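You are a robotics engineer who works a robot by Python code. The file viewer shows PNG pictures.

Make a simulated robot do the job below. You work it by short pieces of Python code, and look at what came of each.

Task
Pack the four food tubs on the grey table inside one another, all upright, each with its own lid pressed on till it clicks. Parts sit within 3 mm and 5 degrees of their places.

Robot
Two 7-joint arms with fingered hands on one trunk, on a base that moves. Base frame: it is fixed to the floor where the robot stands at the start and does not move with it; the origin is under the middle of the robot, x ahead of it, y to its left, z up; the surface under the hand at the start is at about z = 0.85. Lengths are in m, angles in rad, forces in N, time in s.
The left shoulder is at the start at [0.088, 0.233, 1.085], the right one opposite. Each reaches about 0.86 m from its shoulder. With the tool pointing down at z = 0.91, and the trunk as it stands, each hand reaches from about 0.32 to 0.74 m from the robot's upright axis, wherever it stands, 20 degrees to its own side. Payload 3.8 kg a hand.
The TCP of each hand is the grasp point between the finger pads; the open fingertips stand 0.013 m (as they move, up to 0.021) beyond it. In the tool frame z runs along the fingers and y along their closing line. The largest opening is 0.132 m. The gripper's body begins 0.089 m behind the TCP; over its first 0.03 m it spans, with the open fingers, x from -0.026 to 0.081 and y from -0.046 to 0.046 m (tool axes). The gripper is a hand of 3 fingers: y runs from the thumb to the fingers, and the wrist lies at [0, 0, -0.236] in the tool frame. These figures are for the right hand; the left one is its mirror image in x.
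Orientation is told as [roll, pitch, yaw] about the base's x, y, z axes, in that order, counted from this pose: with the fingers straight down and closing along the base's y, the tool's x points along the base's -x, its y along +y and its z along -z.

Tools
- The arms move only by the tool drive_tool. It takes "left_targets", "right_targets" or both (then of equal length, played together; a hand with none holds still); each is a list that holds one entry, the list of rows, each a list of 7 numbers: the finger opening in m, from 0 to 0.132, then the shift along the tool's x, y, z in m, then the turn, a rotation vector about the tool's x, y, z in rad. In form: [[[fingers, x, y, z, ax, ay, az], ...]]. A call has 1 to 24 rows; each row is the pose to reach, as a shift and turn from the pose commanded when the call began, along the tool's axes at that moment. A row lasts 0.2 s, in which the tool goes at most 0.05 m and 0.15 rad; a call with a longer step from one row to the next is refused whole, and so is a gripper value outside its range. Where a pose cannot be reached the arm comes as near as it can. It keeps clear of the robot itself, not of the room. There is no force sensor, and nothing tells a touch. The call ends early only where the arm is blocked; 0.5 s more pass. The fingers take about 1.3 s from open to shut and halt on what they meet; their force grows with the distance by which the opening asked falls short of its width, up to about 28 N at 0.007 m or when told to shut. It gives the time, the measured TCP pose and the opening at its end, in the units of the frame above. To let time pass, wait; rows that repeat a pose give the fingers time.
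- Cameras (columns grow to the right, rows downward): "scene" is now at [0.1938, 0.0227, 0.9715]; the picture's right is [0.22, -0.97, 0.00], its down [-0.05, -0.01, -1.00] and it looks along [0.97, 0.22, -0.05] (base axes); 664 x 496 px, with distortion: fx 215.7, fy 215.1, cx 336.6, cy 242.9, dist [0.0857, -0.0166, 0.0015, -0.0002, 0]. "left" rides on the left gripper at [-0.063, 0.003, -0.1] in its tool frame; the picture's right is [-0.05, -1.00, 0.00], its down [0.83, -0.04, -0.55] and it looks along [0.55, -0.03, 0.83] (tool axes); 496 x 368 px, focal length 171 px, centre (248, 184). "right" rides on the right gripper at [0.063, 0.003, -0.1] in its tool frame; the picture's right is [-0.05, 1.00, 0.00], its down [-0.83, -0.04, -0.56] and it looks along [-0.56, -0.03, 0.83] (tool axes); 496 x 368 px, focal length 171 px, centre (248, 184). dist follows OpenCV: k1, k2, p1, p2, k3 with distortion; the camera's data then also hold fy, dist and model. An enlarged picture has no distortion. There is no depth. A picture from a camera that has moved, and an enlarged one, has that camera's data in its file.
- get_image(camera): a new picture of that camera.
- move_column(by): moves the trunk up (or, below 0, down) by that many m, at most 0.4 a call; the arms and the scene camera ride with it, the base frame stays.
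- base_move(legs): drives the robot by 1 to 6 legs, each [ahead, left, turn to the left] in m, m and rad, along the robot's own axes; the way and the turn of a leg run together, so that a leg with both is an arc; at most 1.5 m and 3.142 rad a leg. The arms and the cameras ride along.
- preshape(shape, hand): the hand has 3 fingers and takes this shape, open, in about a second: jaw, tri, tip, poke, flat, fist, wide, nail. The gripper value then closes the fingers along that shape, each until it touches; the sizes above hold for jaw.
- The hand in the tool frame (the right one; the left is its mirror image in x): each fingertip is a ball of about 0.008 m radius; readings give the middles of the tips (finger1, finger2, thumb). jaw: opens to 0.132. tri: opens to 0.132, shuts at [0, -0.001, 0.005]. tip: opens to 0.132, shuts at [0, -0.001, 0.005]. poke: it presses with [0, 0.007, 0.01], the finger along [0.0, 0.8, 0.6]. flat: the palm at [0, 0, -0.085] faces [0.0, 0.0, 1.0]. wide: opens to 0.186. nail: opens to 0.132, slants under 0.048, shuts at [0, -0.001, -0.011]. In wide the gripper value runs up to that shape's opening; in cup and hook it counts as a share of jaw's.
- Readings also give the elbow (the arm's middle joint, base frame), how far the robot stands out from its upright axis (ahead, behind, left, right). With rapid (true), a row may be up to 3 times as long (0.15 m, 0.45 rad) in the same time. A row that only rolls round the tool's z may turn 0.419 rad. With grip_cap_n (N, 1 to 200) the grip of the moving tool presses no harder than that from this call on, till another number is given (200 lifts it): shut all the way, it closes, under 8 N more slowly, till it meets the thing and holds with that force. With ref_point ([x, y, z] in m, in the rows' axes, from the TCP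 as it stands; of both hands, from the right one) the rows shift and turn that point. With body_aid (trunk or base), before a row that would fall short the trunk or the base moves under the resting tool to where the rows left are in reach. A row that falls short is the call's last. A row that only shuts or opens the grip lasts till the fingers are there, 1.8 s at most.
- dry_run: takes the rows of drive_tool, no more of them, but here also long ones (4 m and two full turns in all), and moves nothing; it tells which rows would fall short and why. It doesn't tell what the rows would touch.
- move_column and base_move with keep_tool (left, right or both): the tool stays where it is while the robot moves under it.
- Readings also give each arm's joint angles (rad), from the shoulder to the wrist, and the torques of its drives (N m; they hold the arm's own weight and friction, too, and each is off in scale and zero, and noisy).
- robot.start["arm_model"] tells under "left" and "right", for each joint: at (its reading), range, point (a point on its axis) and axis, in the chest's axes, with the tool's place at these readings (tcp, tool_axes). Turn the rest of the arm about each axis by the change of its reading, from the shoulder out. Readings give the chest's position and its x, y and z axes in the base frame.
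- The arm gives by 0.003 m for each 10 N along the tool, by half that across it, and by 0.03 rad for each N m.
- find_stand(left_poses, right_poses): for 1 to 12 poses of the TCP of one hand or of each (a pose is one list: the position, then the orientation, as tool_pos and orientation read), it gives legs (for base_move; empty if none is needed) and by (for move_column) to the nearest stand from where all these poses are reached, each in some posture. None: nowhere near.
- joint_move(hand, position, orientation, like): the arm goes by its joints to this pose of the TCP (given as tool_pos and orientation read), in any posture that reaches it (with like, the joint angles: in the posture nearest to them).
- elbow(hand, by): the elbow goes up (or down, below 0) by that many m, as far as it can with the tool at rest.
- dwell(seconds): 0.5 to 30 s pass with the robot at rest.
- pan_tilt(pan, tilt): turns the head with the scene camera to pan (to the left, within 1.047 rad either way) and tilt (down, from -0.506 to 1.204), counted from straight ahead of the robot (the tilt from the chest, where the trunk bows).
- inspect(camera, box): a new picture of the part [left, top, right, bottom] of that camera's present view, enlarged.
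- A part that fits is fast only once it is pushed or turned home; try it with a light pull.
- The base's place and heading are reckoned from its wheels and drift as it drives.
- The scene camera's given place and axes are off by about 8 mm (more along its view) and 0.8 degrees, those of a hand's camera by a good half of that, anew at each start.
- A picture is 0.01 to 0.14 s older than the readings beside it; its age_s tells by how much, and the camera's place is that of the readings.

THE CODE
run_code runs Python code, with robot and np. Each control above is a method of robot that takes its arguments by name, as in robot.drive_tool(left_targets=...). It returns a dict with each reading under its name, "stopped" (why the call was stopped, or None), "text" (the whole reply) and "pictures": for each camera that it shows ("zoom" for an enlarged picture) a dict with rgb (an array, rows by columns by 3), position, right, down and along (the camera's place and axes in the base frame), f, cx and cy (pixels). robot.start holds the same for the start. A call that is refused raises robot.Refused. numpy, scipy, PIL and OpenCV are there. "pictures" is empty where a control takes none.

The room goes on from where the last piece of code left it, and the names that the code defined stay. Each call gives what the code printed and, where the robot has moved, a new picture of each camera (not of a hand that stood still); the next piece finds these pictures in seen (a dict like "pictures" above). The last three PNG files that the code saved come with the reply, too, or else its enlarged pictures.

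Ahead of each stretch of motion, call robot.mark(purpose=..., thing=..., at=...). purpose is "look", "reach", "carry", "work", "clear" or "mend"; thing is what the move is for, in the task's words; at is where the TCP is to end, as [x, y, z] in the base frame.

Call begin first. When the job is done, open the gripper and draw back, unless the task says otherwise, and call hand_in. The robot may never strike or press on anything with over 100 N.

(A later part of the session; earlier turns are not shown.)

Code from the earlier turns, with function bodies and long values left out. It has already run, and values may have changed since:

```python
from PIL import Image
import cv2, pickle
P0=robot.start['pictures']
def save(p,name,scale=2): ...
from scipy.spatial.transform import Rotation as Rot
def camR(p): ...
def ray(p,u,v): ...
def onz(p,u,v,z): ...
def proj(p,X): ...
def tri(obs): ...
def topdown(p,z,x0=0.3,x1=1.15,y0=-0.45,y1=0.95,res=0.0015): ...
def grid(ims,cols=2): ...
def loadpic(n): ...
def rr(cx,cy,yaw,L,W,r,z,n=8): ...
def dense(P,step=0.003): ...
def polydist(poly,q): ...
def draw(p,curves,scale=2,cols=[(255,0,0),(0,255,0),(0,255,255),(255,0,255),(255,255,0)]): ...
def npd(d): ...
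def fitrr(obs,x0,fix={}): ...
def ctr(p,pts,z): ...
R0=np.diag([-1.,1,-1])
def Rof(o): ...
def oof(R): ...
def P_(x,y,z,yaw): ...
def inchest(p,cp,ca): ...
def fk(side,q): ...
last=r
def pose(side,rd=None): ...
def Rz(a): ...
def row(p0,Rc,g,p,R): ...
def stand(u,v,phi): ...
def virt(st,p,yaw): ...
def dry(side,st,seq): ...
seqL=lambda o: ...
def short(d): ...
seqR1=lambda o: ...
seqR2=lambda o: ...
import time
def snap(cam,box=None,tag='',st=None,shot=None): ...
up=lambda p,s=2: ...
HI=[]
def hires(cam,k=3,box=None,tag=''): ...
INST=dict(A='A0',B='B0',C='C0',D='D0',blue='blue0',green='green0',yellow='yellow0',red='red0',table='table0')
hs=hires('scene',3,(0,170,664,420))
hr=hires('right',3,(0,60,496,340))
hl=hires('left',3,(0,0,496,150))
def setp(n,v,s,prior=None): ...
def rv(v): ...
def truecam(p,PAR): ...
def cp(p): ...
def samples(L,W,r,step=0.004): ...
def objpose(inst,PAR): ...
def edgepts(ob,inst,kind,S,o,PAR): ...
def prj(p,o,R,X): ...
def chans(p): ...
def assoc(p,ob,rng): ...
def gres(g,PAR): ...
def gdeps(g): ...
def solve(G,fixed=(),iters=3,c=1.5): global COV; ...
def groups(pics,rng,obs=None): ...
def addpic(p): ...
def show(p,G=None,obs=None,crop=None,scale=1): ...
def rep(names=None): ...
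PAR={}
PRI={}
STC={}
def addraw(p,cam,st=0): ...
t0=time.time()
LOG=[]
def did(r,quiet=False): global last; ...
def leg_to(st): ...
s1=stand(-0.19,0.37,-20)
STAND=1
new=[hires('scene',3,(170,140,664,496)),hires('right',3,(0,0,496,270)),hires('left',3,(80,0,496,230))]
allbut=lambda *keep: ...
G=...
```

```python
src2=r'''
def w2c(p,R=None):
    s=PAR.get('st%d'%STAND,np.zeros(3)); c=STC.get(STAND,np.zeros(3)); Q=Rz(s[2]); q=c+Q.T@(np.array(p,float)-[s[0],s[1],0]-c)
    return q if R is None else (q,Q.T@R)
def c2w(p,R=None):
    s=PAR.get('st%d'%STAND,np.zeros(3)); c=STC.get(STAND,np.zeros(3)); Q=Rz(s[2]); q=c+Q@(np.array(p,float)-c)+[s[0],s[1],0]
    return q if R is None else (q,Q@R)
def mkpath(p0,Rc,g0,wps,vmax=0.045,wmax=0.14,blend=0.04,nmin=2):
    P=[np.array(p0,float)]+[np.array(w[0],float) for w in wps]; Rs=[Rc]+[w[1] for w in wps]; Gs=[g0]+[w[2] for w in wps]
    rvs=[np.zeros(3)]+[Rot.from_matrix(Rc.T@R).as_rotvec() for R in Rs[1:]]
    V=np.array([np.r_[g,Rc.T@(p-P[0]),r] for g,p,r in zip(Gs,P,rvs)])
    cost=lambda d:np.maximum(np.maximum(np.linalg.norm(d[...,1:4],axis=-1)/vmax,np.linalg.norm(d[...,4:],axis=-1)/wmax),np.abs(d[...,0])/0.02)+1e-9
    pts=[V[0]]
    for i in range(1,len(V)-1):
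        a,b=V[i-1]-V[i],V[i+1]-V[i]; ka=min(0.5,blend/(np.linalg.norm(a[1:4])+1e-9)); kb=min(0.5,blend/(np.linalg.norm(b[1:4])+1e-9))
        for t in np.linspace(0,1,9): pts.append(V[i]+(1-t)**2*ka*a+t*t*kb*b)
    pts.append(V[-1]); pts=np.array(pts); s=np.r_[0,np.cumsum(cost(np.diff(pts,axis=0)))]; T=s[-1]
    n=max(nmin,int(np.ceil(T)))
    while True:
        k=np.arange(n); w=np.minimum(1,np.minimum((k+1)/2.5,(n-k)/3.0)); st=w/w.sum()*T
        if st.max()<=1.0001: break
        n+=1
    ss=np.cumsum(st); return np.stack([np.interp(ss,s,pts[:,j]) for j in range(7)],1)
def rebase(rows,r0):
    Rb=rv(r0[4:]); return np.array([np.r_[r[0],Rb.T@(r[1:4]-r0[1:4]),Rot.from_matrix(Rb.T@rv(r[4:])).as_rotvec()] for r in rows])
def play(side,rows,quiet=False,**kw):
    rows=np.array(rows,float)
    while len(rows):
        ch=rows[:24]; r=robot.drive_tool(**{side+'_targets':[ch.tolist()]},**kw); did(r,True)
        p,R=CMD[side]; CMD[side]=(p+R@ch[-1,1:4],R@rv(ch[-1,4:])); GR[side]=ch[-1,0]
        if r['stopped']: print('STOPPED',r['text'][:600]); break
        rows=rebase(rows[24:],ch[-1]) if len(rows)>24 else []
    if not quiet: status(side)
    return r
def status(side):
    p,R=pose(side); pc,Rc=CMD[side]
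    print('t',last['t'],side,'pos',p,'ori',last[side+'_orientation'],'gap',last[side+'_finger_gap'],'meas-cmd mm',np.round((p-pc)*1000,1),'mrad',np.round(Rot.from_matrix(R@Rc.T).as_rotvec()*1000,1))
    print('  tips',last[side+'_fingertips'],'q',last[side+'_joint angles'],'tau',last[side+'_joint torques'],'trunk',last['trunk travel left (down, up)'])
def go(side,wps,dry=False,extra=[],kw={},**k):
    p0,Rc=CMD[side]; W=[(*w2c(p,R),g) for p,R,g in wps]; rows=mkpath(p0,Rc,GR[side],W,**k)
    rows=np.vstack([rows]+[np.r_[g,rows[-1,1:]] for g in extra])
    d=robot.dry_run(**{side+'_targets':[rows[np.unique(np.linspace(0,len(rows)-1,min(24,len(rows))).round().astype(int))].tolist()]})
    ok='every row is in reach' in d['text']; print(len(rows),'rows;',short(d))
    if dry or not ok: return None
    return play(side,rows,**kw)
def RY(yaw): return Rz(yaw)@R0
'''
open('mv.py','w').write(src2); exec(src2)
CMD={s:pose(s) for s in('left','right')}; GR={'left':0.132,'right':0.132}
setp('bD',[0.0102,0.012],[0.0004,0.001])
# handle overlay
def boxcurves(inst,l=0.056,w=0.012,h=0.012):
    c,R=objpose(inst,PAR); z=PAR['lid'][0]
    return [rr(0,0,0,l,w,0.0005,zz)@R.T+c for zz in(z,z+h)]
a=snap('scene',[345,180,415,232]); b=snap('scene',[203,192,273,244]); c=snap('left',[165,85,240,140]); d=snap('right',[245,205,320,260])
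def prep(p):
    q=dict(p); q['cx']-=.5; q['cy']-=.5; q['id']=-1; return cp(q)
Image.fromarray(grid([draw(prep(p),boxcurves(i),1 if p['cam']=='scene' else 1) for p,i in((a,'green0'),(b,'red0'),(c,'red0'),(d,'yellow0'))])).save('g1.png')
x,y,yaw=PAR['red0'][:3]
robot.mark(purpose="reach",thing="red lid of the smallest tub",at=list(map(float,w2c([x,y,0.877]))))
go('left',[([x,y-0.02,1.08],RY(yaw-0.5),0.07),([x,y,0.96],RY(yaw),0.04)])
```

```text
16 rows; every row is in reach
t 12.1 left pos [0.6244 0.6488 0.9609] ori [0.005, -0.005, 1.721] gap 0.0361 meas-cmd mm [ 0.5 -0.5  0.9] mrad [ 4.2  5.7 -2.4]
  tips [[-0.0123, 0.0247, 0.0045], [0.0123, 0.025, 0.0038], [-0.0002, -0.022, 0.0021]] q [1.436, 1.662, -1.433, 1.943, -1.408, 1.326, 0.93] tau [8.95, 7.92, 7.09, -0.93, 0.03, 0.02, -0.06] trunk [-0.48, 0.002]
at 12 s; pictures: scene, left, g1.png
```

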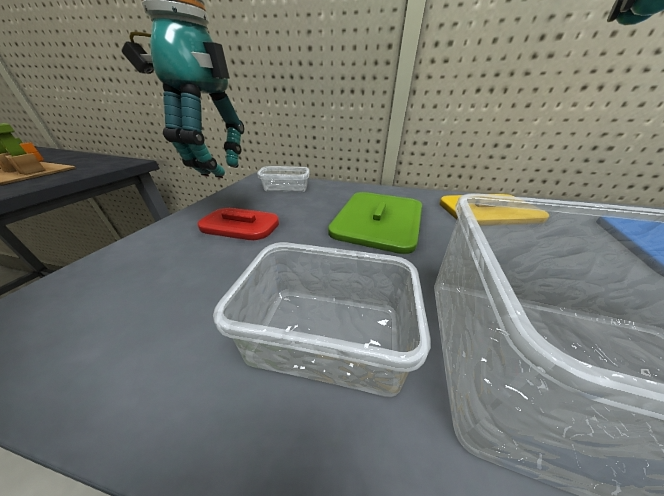

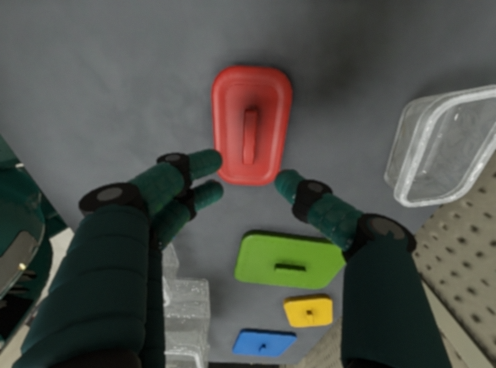

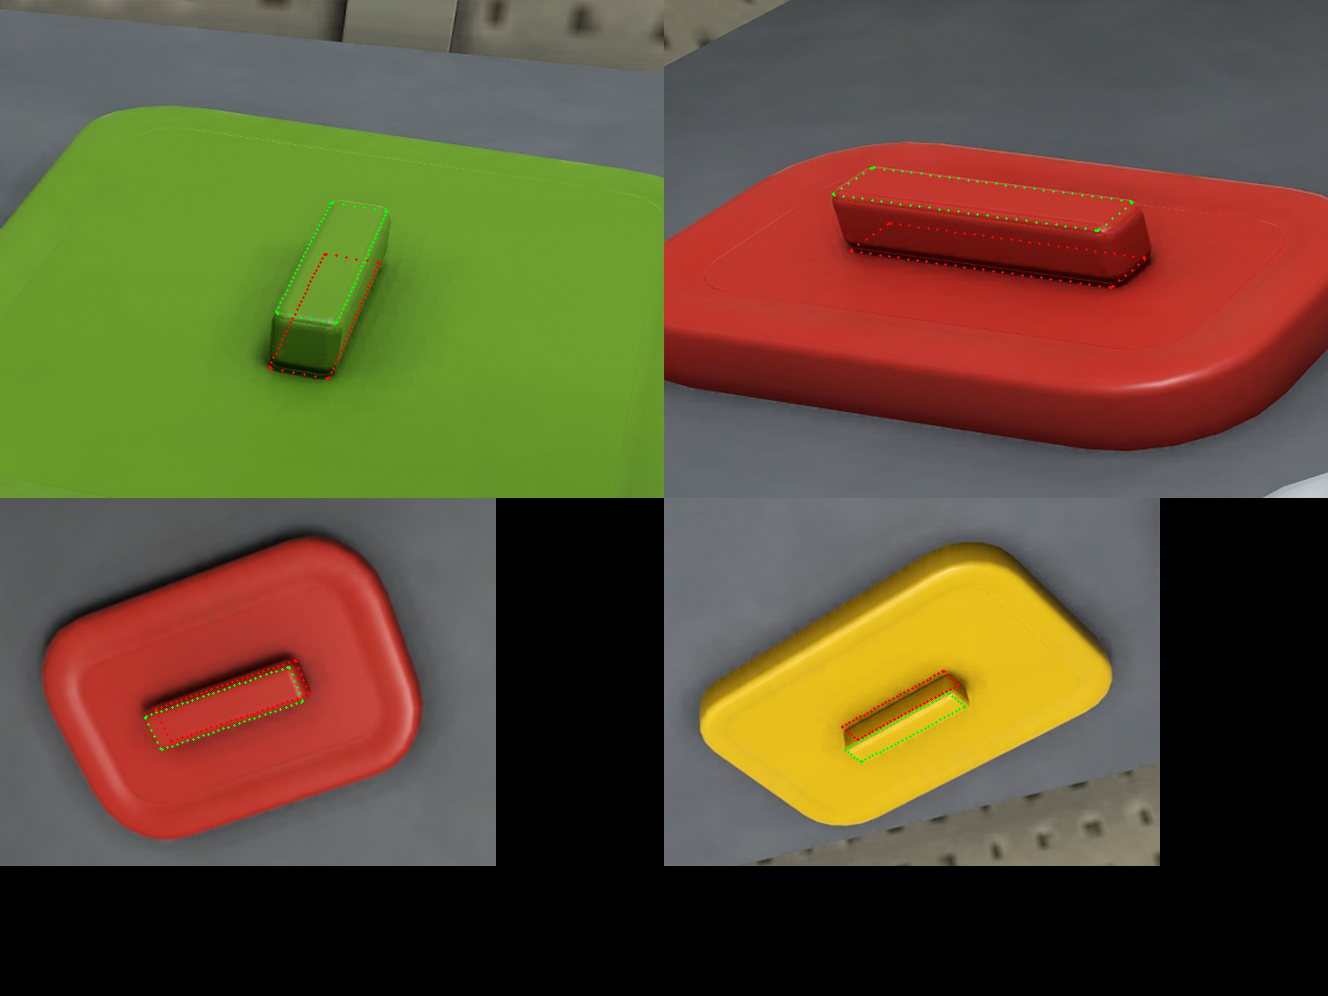

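```python
def refit(new,rngs=(0.005,0.003),extra=[],fixed=()):
    global G
    for p in new: addpic(p)
    old=[g for g in G if 'fn' not in g and not any(g['p'] is p for p in new)]
    for rng in rngs:
        G=old+groups(new,rng); solve(G+extra,c=max(1.5,rng*400),fixed=fixed,iters=2)
def rms(p): 
    e=np.concatenate([gres(g,PAR) for g in G if g.get('p') is p] or [np.zeros(1)]); return len(e),round(float(np.median(np.abs(e))),2)
G=groups(HI,0.003)
new=[hires('scene',3,(140,100,450,400)),hires('left',3,(150,40,496,368)),hires('right',3,(160,0,496,250))]
refit(new,(0.01,0.006,0.003))
rep(['cam_left','cam_right','cam_scene','zt','red0','D0','C0','st1','dD','dred','lid'])
for p in HI: print(p['id'],p['cam'],p['position'],rms(p),np.round(PAR['pic%d'%p['id']]*1000,1))
for p,n in zip(new,('g1','g2','g3')): Image.fromarray(show(p,G)).save(n+'.png')
```

```text
cam_left  [-0.0024 -0.0035  0.01    0.0017 -0.0036 -0.0089] +- [0.4 1.  1.3 0.6 1.2 1.8]
cam_right [-0.001   0.0028 -0.      0.0002 -0.0021  0.0053] +- [0.6 0.8 1.6 0.5 1.2 1.8]
cam_scene [-0.0009 -0.0037  0.0009 -0.0067  0.0116 -0.0079] +- [0.7 1.4 1.  0.5 1.8 1.1]
zt        [0.8506] +- [1.7]
red0      [0.6269 0.6499 1.7204 0.     0.     0.    ] +- [0.8 0.8 3.1 0.  0.  0. ]
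D0        [0.8248 0.6797 1.9635 0.     0.     0.    ] +- [1.  1.1 3.  0.  0.  0. ]
C0        [0.486  0.4104 1.764  0.     0.     0.    ] +- [0.4 0.4 2.2 0.  0.  0. ]
st1       [ 0.0036  0.0028 -0.0063] +- [0.6 0.6 0.5]
dD        [0.1211 0.0714 0.0209 0.0447] +- [0.3 0.2 0.3 0.2]
dred      [0.1307 0.0808 0.0262 0.    ] +- [0.3 0.2 0.3 0. ]
lid       [0.0117 0.0011 0.0001] +- [0.2 0.3 0.2]
0 scene [0.2091 0.0205 1.0781] (1021, 0.26) [ 0.5 -0.1  0.  -0.1  0.3  0.8]
1 right [ 0.3059 -0.0412  1.1923] (706, 0.21) [ 0.2  0.2 -0.3 -0.8  1.  -0. ]
2 left [0.4831 0.2847 1.3033] (315, 0.21) [ 0.2 -0.4  0.3  0.1 -0.6 -0.1]
3 right [ 0.3063 -0.0422  1.0872] (433, 0.32) [ 0.3 -0.1 -0.2  0.1  1.5 -0. ]
4 left [0.4838 0.2843 1.1984] (188, 0.51) [-0.2  0.2 -0.1 -0.1 -0.8  0.3]
5 scene [0.3591 0.3488 1.053 ] (606, 0.25) [-0.1  0.1  0.   0.2 -0.2 -0.6]
6 right [0.4545 0.2317 1.1928] (691, 0.17) [-0.3 -0.   0.2  0.4 -1.2  0.1]
7 left [0.6944 0.5135 1.3033] (526, 0.2) [-0.2 -0.  -0.  -1.1  0.9 -0.2]
8 scene [0.3591 0.3488 1.0555] (446, 0.23) [-0.3 -0.  -0.  -0.1 -0.  -0.3]
9 left [0.6118 0.711  1.062 ] (509, 0.15) [ 0.1  0.1 -0.1  1.2  0.5 -0.1]
10 right [0.4544 0.2318 1.1929] (484, 0.14) [-0.2  0.   0.2  0.3 -1.3 -0. ]
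at 12 s; pictures: g1.png, g2.png, g3.png
```

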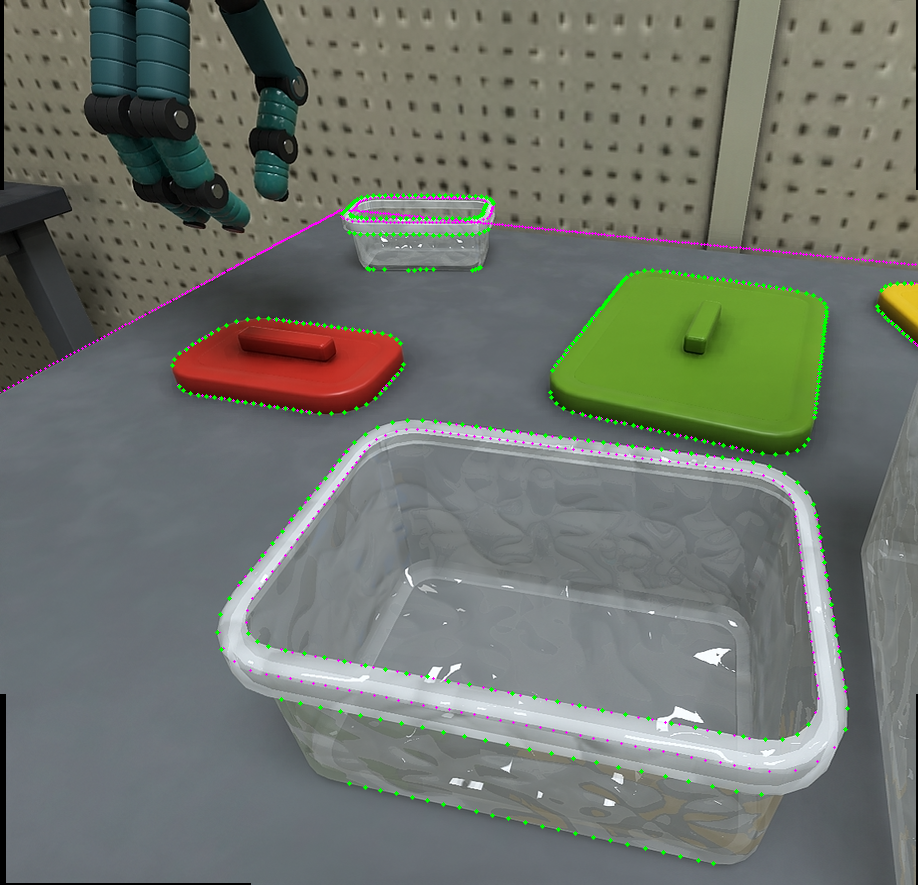

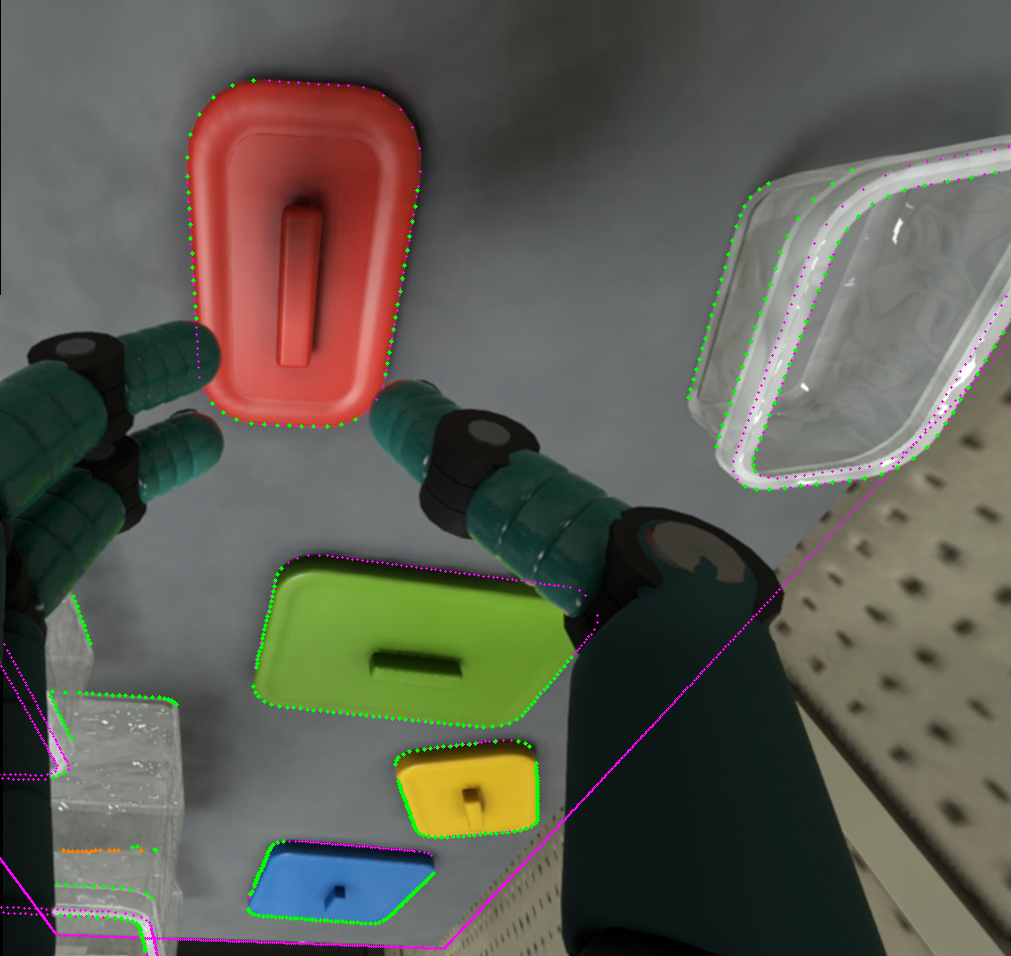

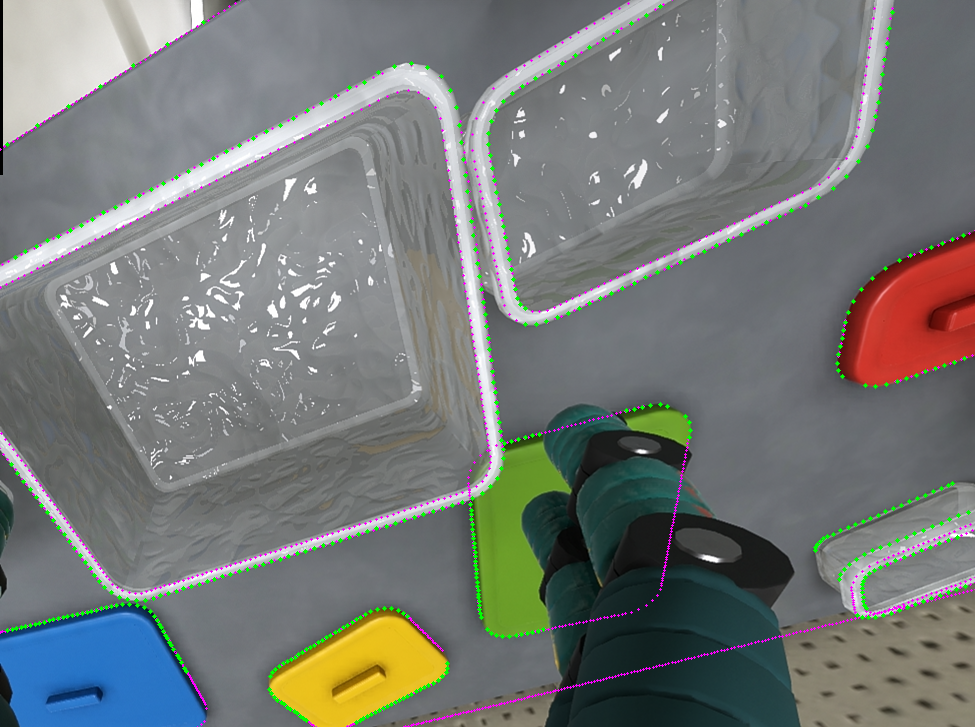

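```python
def tipsw(side,rd=None):
    rd=rd or last; p,R=c2w(*pose(side,rd)); return np.array(rd[side+'_fingertips'])@R.T+p
def drawtips(p,side,scale=1,rad=0.008):
    q=prep(p) if p['id']>=0 and 'inst' not in p else cp(p); im=cv2.resize(q['rgb'],None,fx=scale,fy=scale,interpolation=cv2.INTER_CUBIC)
    for X in tipsw(side):
        d=X-q['position']; d/=np.linalg.norm(d); e1=np.cross(d,[1,0,0.1]); e1/=np.linalg.norm(e1); e2=np.cross(d,e1)
        for u in proj(q,np.array([X+rad*(np.cos(t)*e1+np.sin(t)*e2) for t in np.linspace(0,6.283,40)])): cv2.circle(im,tuple(int(round((x+.5)*scale-.5)) for x in u),1,(255,255,0),-1)
    return im
a=snap('scene',[165,125,255,192]); b=snap('left',[165,135,325,225])
Image.fromarray(grid([drawtips(a,'left',2),drawtips(b,'left',2)],1)).save('g1.png')
def mount(side):
    out=[]
    for p in HI:
        if p['cam']==side and 'rd' in p:
            t,R=pose(side,p['rd']); out.append(np.r_[R.T@(p['position']-t),Rot.from_matrix(R.T@camR(p).T).as_rotvec()])
    return np.array(out)
print(mount('left')); print(mount('right'))
```

```text
[[-0.0625  0.0024 -0.1017 -0.452   0.4784 -1.5719]
 [-0.0614  0.003  -0.1015 -0.4547  0.4738 -1.5714]
 [-0.0639  0.0037 -0.1008 -0.453   0.4762 -1.5711]]
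[[ 0.064   0.0035 -0.1008 -0.4503 -0.4761  1.5736]
 [ 0.0638  0.0038 -0.1    -0.4535 -0.4756  1.5706]
 [ 0.0639  0.0038 -0.1    -0.4537 -0.4759  1.5704]]
at 12 s; pictures: g1.png
```

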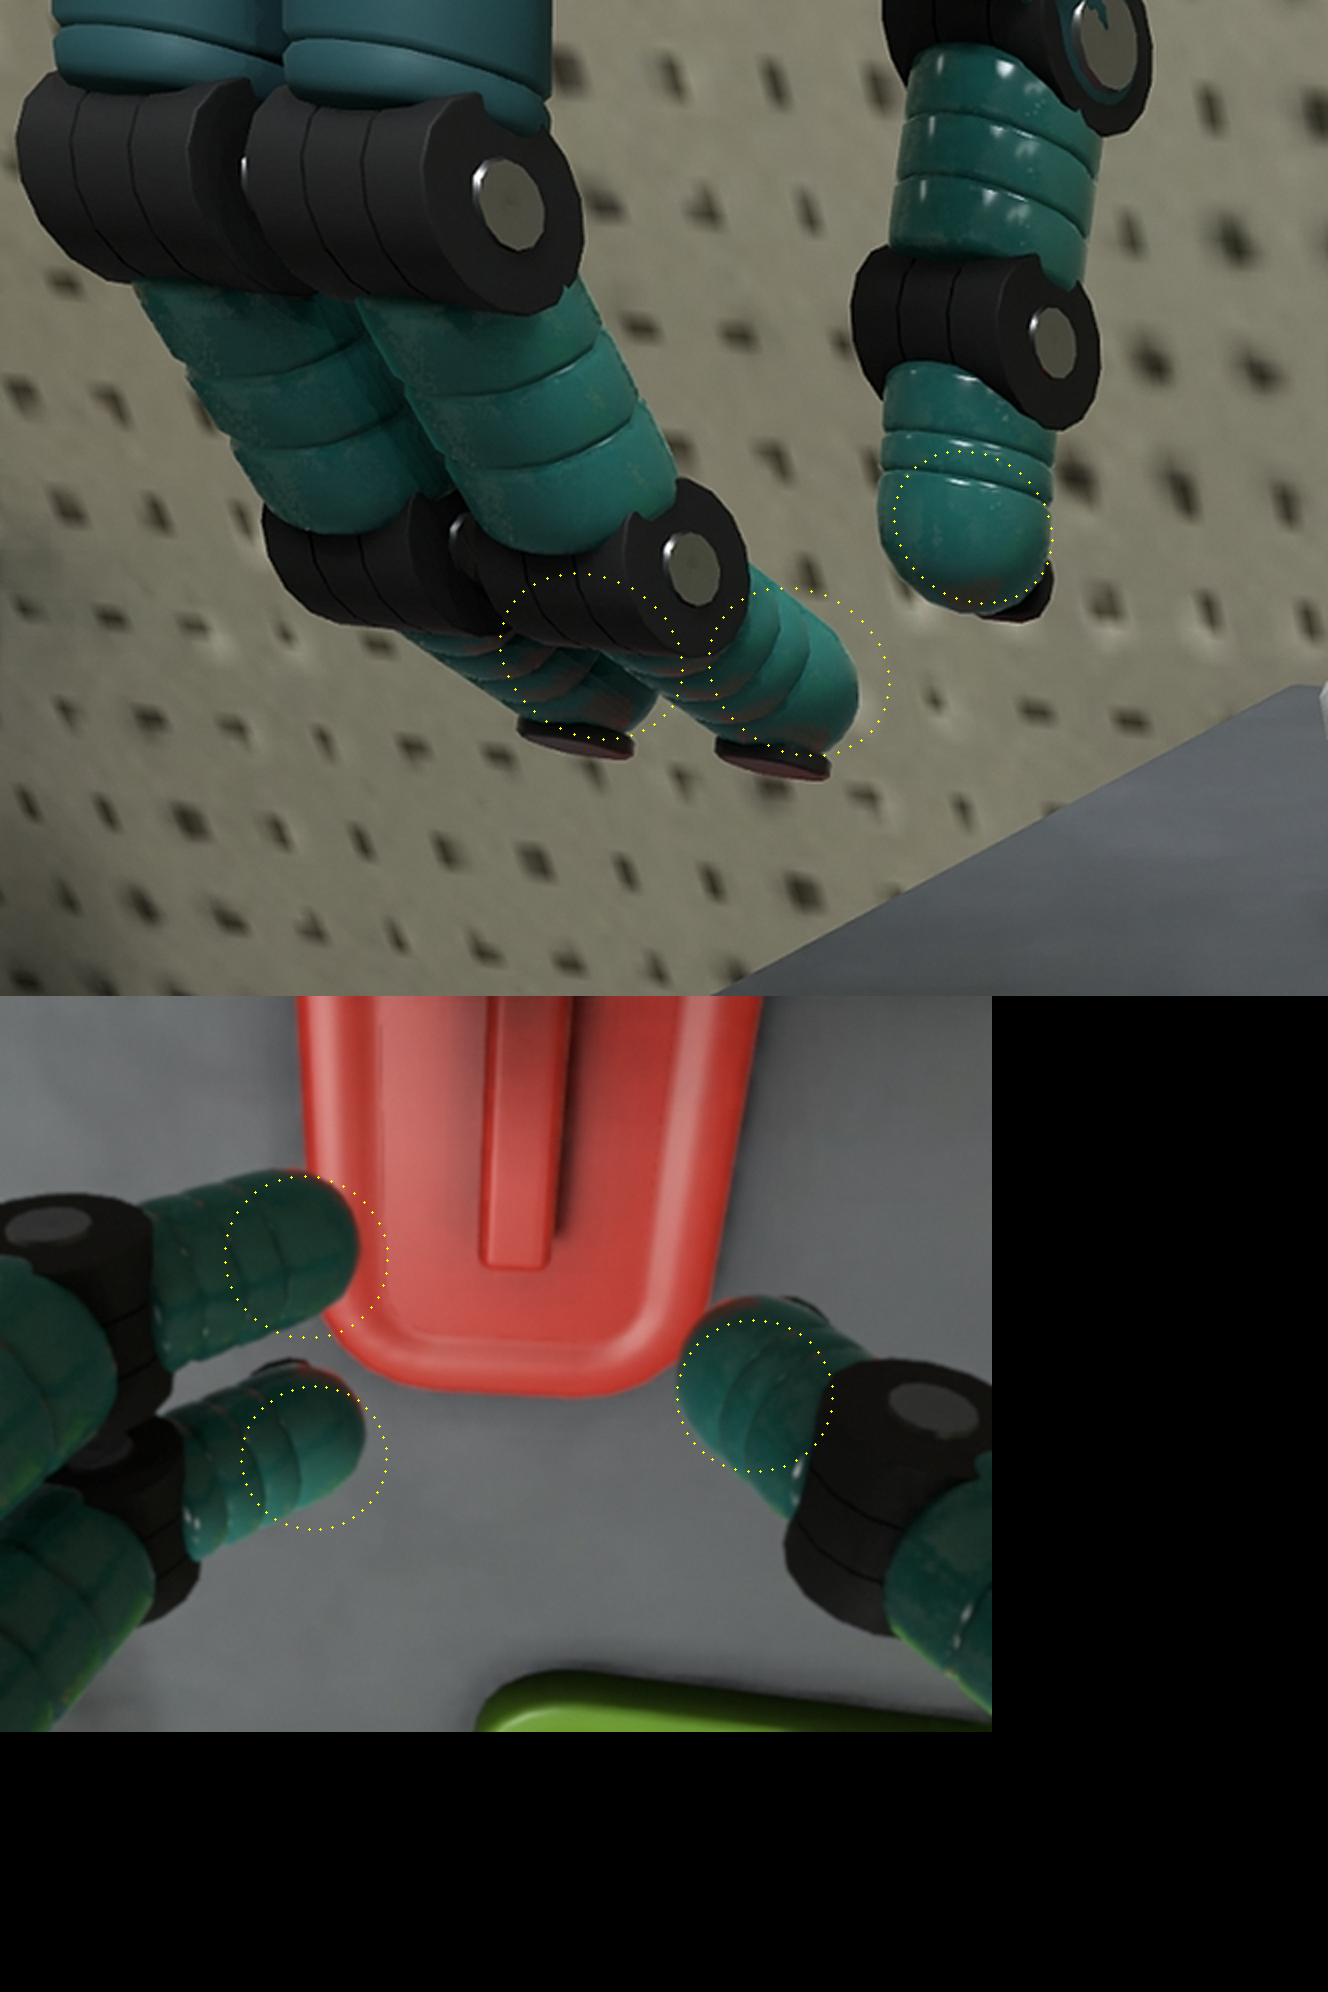

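```python
src3=r'''
MNT={'left':(np.array([-0.0632,0.0034,-0.1003]),rv([-0.453,0.476,-1.5713])),'right':(np.array([0.0632,0.0034,-0.1003]),rv([-0.453,-0.476,1.5713]))}
def toolfrom(p):
    R=camR(p).T; U,_,Vt=np.linalg.svd(R); R=U@Vt@MNT[p['cam']][1].T; return np.array(p['position'])-R@MNT[p['cam']][0],R
def truetool(side):
    p=dict(robot.get_image(camera=side)['pictures'][side]); p['cam']=side; return toolfrom(p)
def dev(side):
    t,R=truetool(side); pc,Rc=CMD[side]; print(side,'true(world)',c2w(t),'ori',oof(c2w(t,R)[1]),'true-cmd mm',np.round((t-pc)*1000,1),'mrad',np.round(Rot.from_matrix(R@Rc.T).as_rotvec()*1000,1)); return t,R
def sync(side): CMD[side]=dev(side)
'''
open('mv2.py','w').write(src3); exec(src3)
sync('left')
x,y,yaw=PAR['red0'][:3]; zl=PAR['zt'][0]+PAR['lid'][0]
go('left',[([x,y,0.92],RY(yaw),0.04),([x,y,zl+0.0135],RY(yaw),0.04)],vmax=0.025)
dev('left')
a=snap('scene',[195,170,285,237]); b=snap('left',[165,135,325,255])
Image.fromarray(grid([drawtips(a,'left',2),drawtips(b,'left',2)],1)).save('g1.png')
```

```text
left true(world) [0.6293 0.6514 0.9614] ori [ 0.0048 -0.0049  1.7146] true-cmd mm [0.1 0.2 1.4] mrad [ 4.1  5.5 -2.6]
6 rows; every row is in reach
t 13.7 left pos [0.6202 0.6494 0.8777] ori [-0.005, 0.001, 1.727] gap 0.0407 meas-cmd mm [-1.5  1.5  1.8] mrad [-0.2 -5.1  0.3]
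  tips [[-0.0129, 0.0278, 0.0054], [0.0123, 0.0276, 0.0051], [0.001, -0.0288, 0.0039]] q [1.354, 1.599, -1.559, 1.937, -1.531, 1.117, 0.981] tau [7.36, 6.7, 5.09, -0.38, -0.01, -0.22, -0.05] trunk [-0.48, 0.002]
left true(world) [0.6251 0.6506 0.8796] ori [-0.0044  0.0007  1.7205] true-cmd mm [-1.8  0.7  3.7] mrad [ 0.  -4.5  0.2]
at 14 s; pictures: scene, left, g1.png
```

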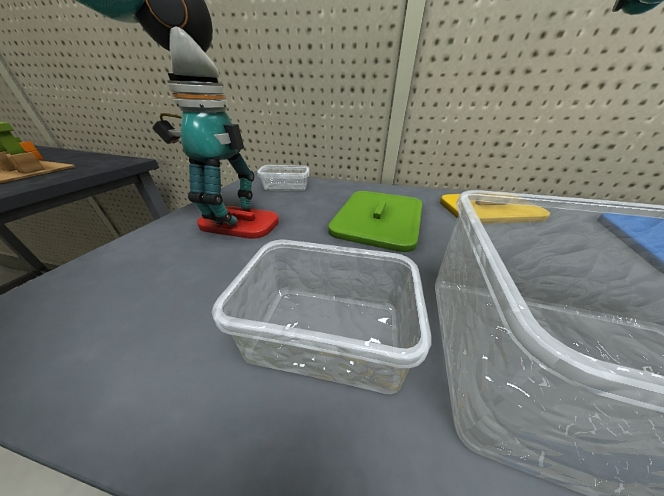

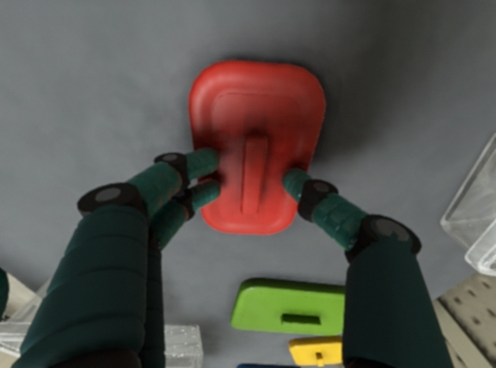

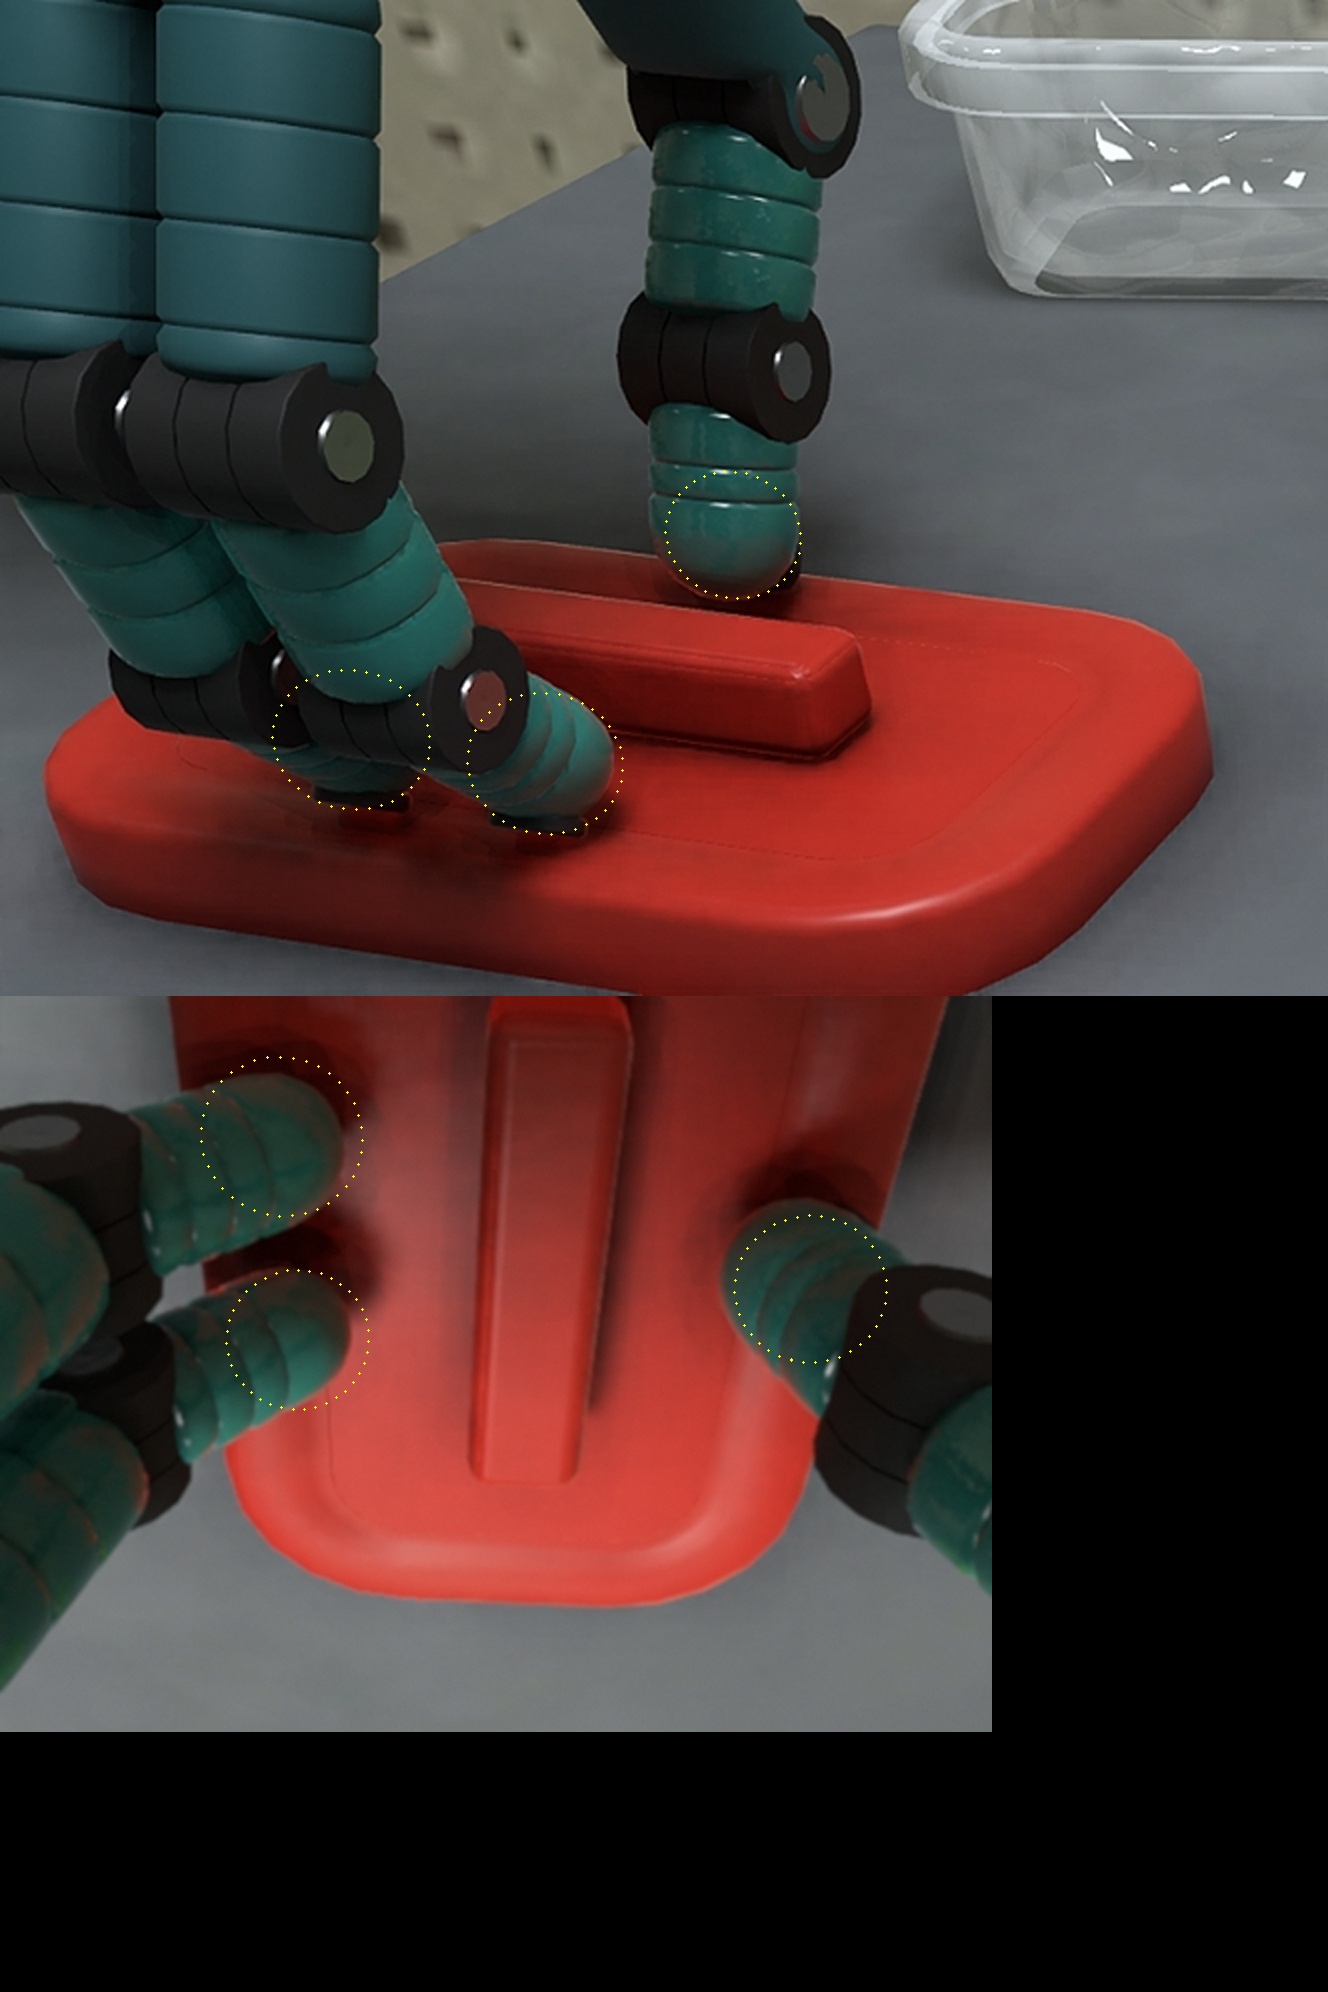

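```python
new=[hires('scene',3,(140,140,450,400)),hires('left',3,(150,40,496,368))]
for p in new: addpic(p)
PRI['pic%d'%new[1]['id']][1][:]=[0.002]*3+[0.003]*3
refit(new,(0.004,0.003))
rep(['cam_left','zt','red0','D0','lid'])
for p in HI[-5:]: print(p['id'],p['cam'],p['position'],rms(p),np.round(PAR['pic%d'%p['id']]*1000,1),np.round(camR(p).T@PAR['pic%d'%p['id']][:3]*1000,1))
print(last['chest position'],LOG[-2]['chest position'],LOG[-3]['chest position'])
dev('left'); dev('left')
for rd in LOG[-3:]:
    p,R,_=fk('left',rd['left_joint angles']); print(np.array(rd['chest position'])+np.array(rd['chest axes']).T@p,rd['left_tool_pos'])
```

```text
cam_left  [-0.0025 -0.0035  0.01    0.0017 -0.0034 -0.009 ] +- [0.4 1.  1.3 0.6 1.2 1.7]
zt        [0.8508] +- [1.7]
red0      [0.6267 0.6498 1.7202 0.     0.     0.    ] +- [0.8 0.8 2.8 0.  0.  0. ]
D0        [0.8247 0.6797 1.9635 0.     0.     0.    ] +- [1.  1.1 2.8 0.  0.  0. ]
lid       [ 0.0119  0.0013 -0.0001] +- [0.1 0.3 0.2]
8 scene [0.3591 0.3488 1.0555] (446, 0.19) [-0.3  0.  -0.  -0.1 -0.  -0.2] [-0.1  0.2  0. ]
9 left [0.6118 0.711  1.062 ] (509, 0.15) [ 0.1  0.1 -0.1  1.1  0.5 -0.1] [ 0.1 -0.   0.2]
10 right [0.4544 0.2318 1.1929] (484, 0.15) [-0.2  0.   0.2  0.3 -1.3 -0. ] [ 0.1 -0.2 -0.2]
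11 scene [0.3586 0.3486 1.0521] (432, 0.2) [-0.2 -0.   0.  -0.3 -0.1 -0.2] [-0.   0.2  0. ]
12 left [0.6063 0.7105 0.9798] (190, 0.21) [ 1.6 -0.6  0.8 -0.1  1.7 -1.3] [ 1.6  0.4 -1. ]
[0.1486, 0.3359, 1.1824] [0.1476, 0.3368, 1.1832] [0.1481, 0.3362, 1.1818]
left true(world) [0.625  0.6506 0.8796] ori [-0.0044  0.0007  1.7206] true-cmd mm [-1.8  0.7  3.7] mrad [ 0.  -4.5  0.2]
left true(world) [0.625  0.6506 0.8796] ori [-0.0044  0.0007  1.7206] true-cmd mm [-1.8  0.7  3.7] mrad [ 0.  -4.5  0.2]
[0.6337 0.523  1.2013] [0.6339, 0.523, 1.2017]
[0.6254 0.6492 0.9602] [0.6244, 0.6488, 0.9609]
[0.622  0.6492 0.8783] [0.6202, 0.6494, 0.8777]
at 14 s; pictures: 152_zoom.png, 153_zoom.png, 154_zoom.png
```

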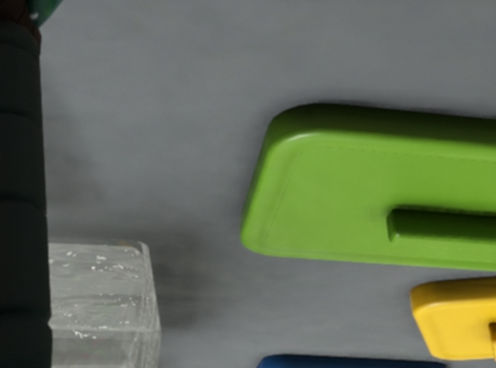

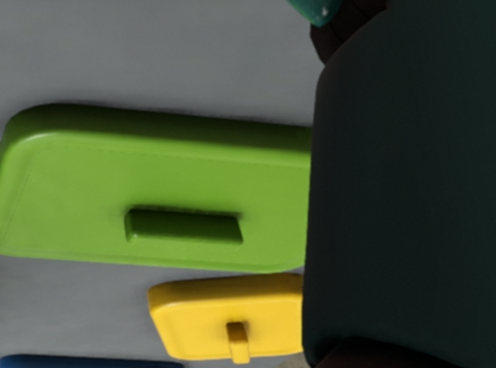

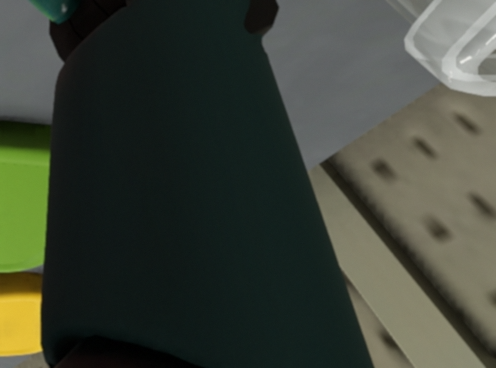

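```python
def addpic(p):
    if 'pic%d'%p['id'] not in PAR: setp('pic%d'%p['id'],np.zeros(6),([0.0003]*3+[0.0005]*3) if p['cam']=='scene' else ([0.0008]*3+[0.0012]*3))
for p in HI:
    if p['cam']!='scene': PRI['pic%d'%p['id']][1][:]=[0.0008]*3+[0.0012]*3
play('left',[[0,0,0,0,0,0,0]])
dev('left')
a=snap('scene',[195,170,285,237]); b=snap('left',[165,135,325,255])
Image.fromarray(grid([drawtips(a,'left',2),drawtips(b,'left',2)],1)).save('g1.png')
```

```text
t 14.8 left pos [0.62   0.6489 0.8775] ori [-0.005, 0.003, 1.727] gap 0.0254 meas-cmd mm [-1.7  1.   1.6] mrad [-2.2 -5.4  0.3]
  tips [[-0.0122, 0.0184, 0.0053], [0.0117, 0.0203, 0.0049], [0.0002, -0.0215, 0.0033]] q [1.354, 1.599, -1.559, 1.939, -1.531, 1.117, 0.983] tau [7.36, 8.13, 5.12, -0.19, -0.32, -0.2, -0.03] trunk [-0.48, 0.002]
left true(world) [0.6248 0.6501 0.8793] ori [-0.0039  0.0017  1.7202] true-cmd mm [-2.   0.2  3.5] mrad [-1.1 -4.1 -0.2]
at 15 s; pictures: scene, left, g1.png
```

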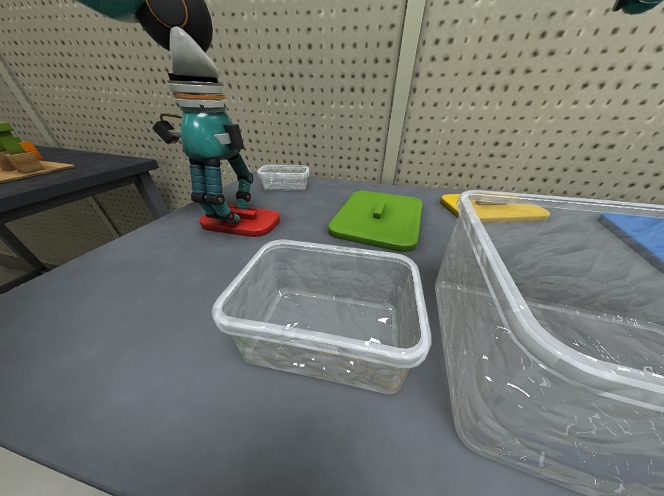

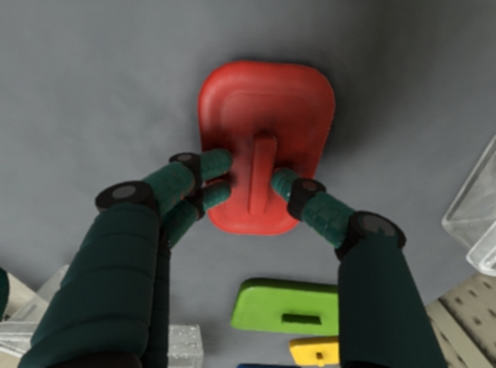

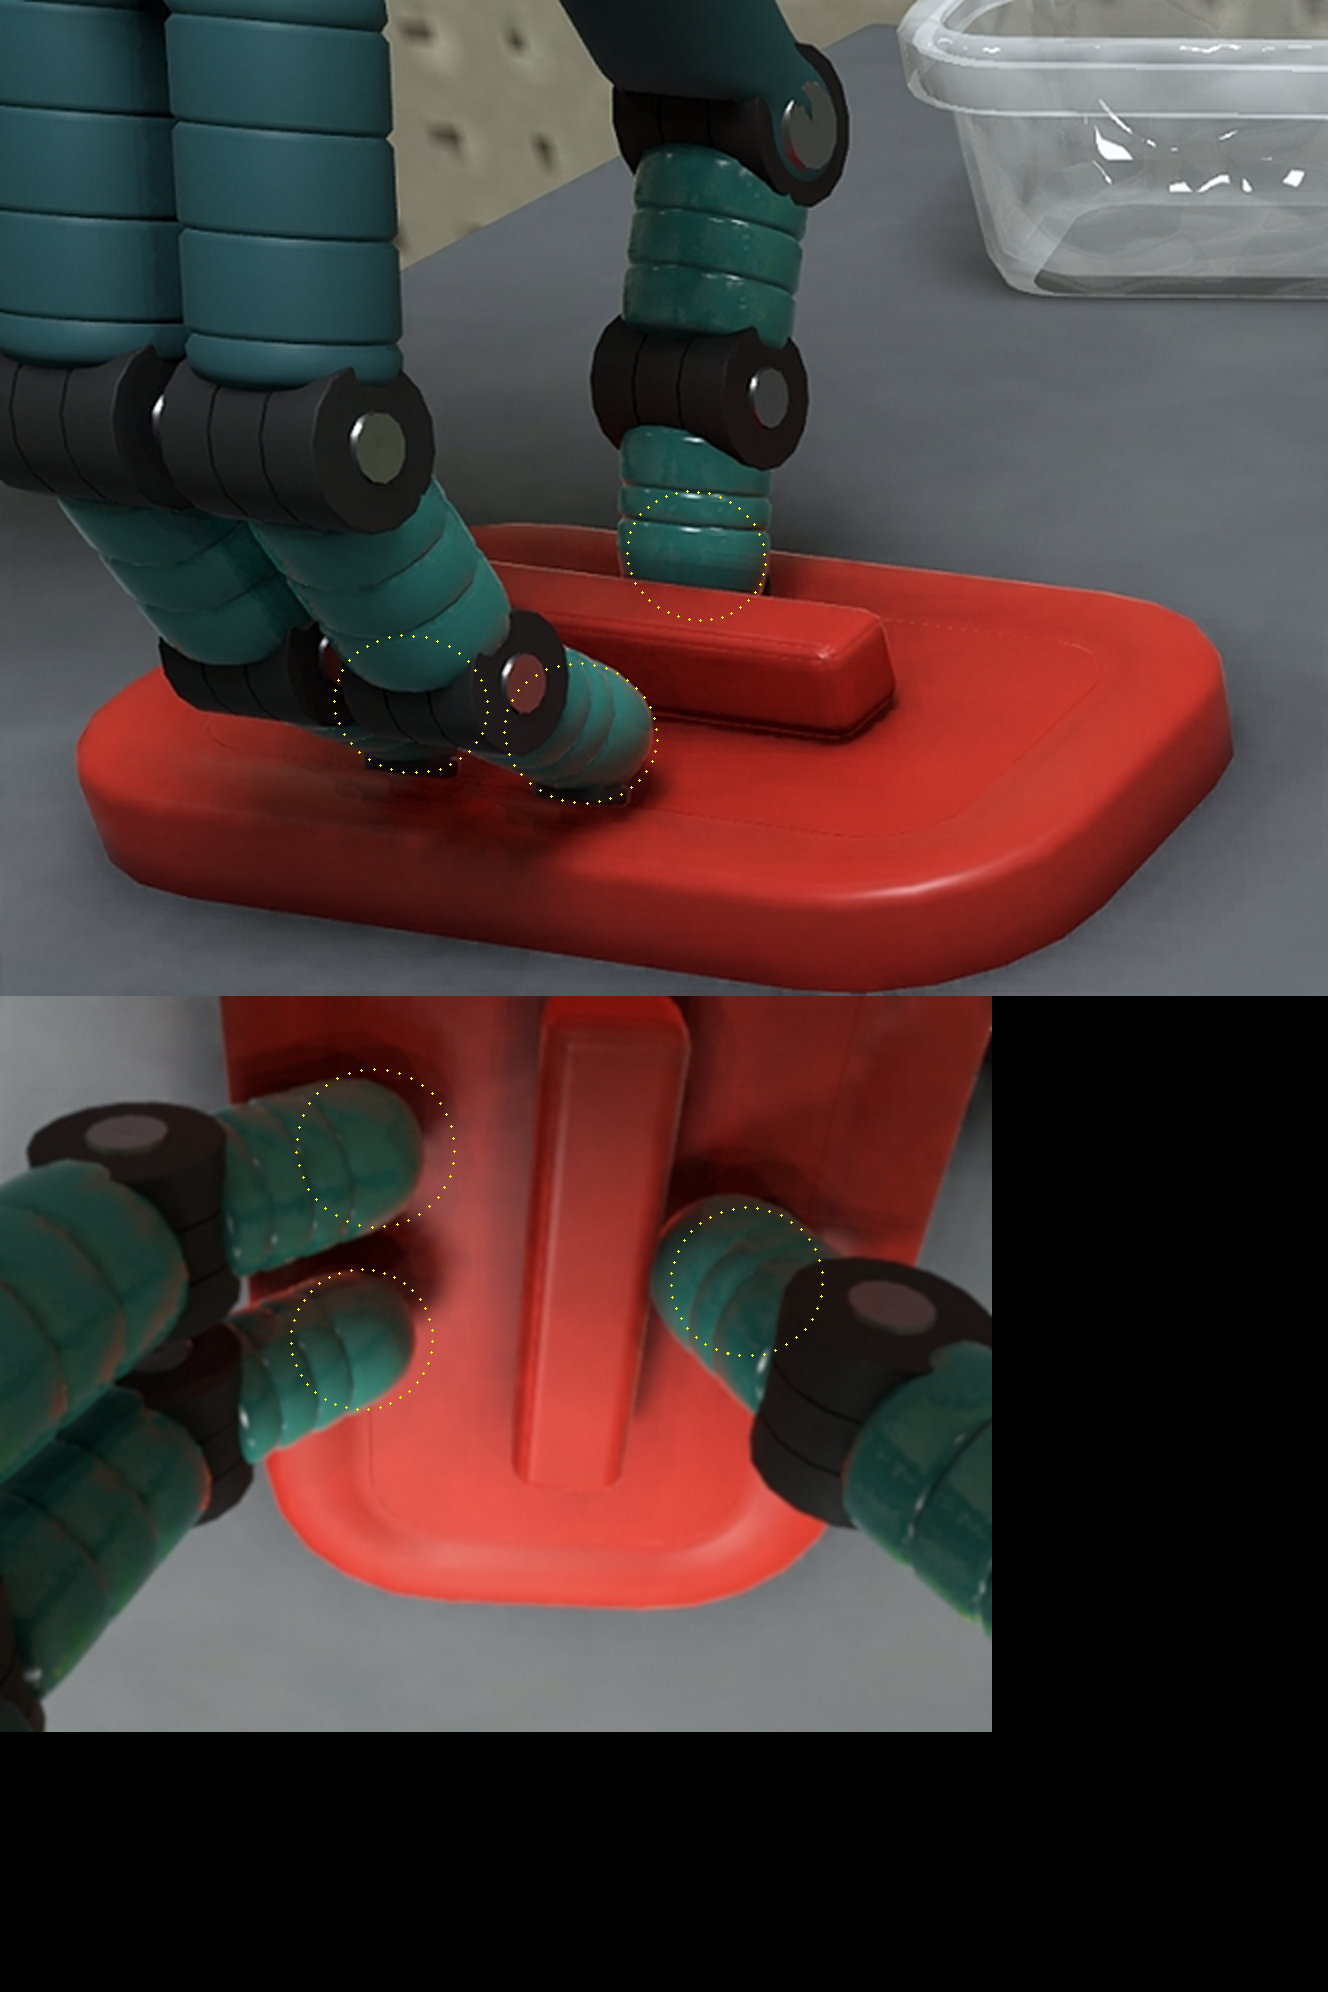

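```python
robot.mark(purpose="mend",thing="red lid of the smallest tub",at=list(map(float,w2c([0.6267,0.6498,0.879]))))
play('left',[[0,0,0,-0.0022,-0.04,0,0]]*3)
dev('left')
a=snap('scene',[195,170,285,237]); b=snap('left',[165,135,325,255])
Image.fromarray(grid([drawtips(a,'left',2),drawtips(b,'left',2)],1)).save('g1.png')
```

```text
t 15.9 left pos [0.6206 0.6491 0.8781] ori [0.036, 0.004, 1.726] gap 0.0144 meas-cmd mm [-1.1  1.2  0. ] mrad [-3.3 -4.6 -0.7]
  tips [[-0.0115, 0.008, 0.0053], [0.0116, 0.0076, 0.0051], [0.0, -0.0228, 0.0044]] q [1.356, 1.583, -1.553, 1.899, -1.482, 1.147, 0.942] tau [8.2, 8.86, 5.76, -0.4, 0.1, 0.13, 0.01] trunk [-0.48, 0.002]
left true(world) [0.628  0.6493 0.8788] ori [0.0322 0.0045 1.7221] true-cmd mm [ 1.3 -0.6  0.8] mrad [-3.3 -8.4  1.7]
at 16 s; pictures: scene, left, g1.png
```

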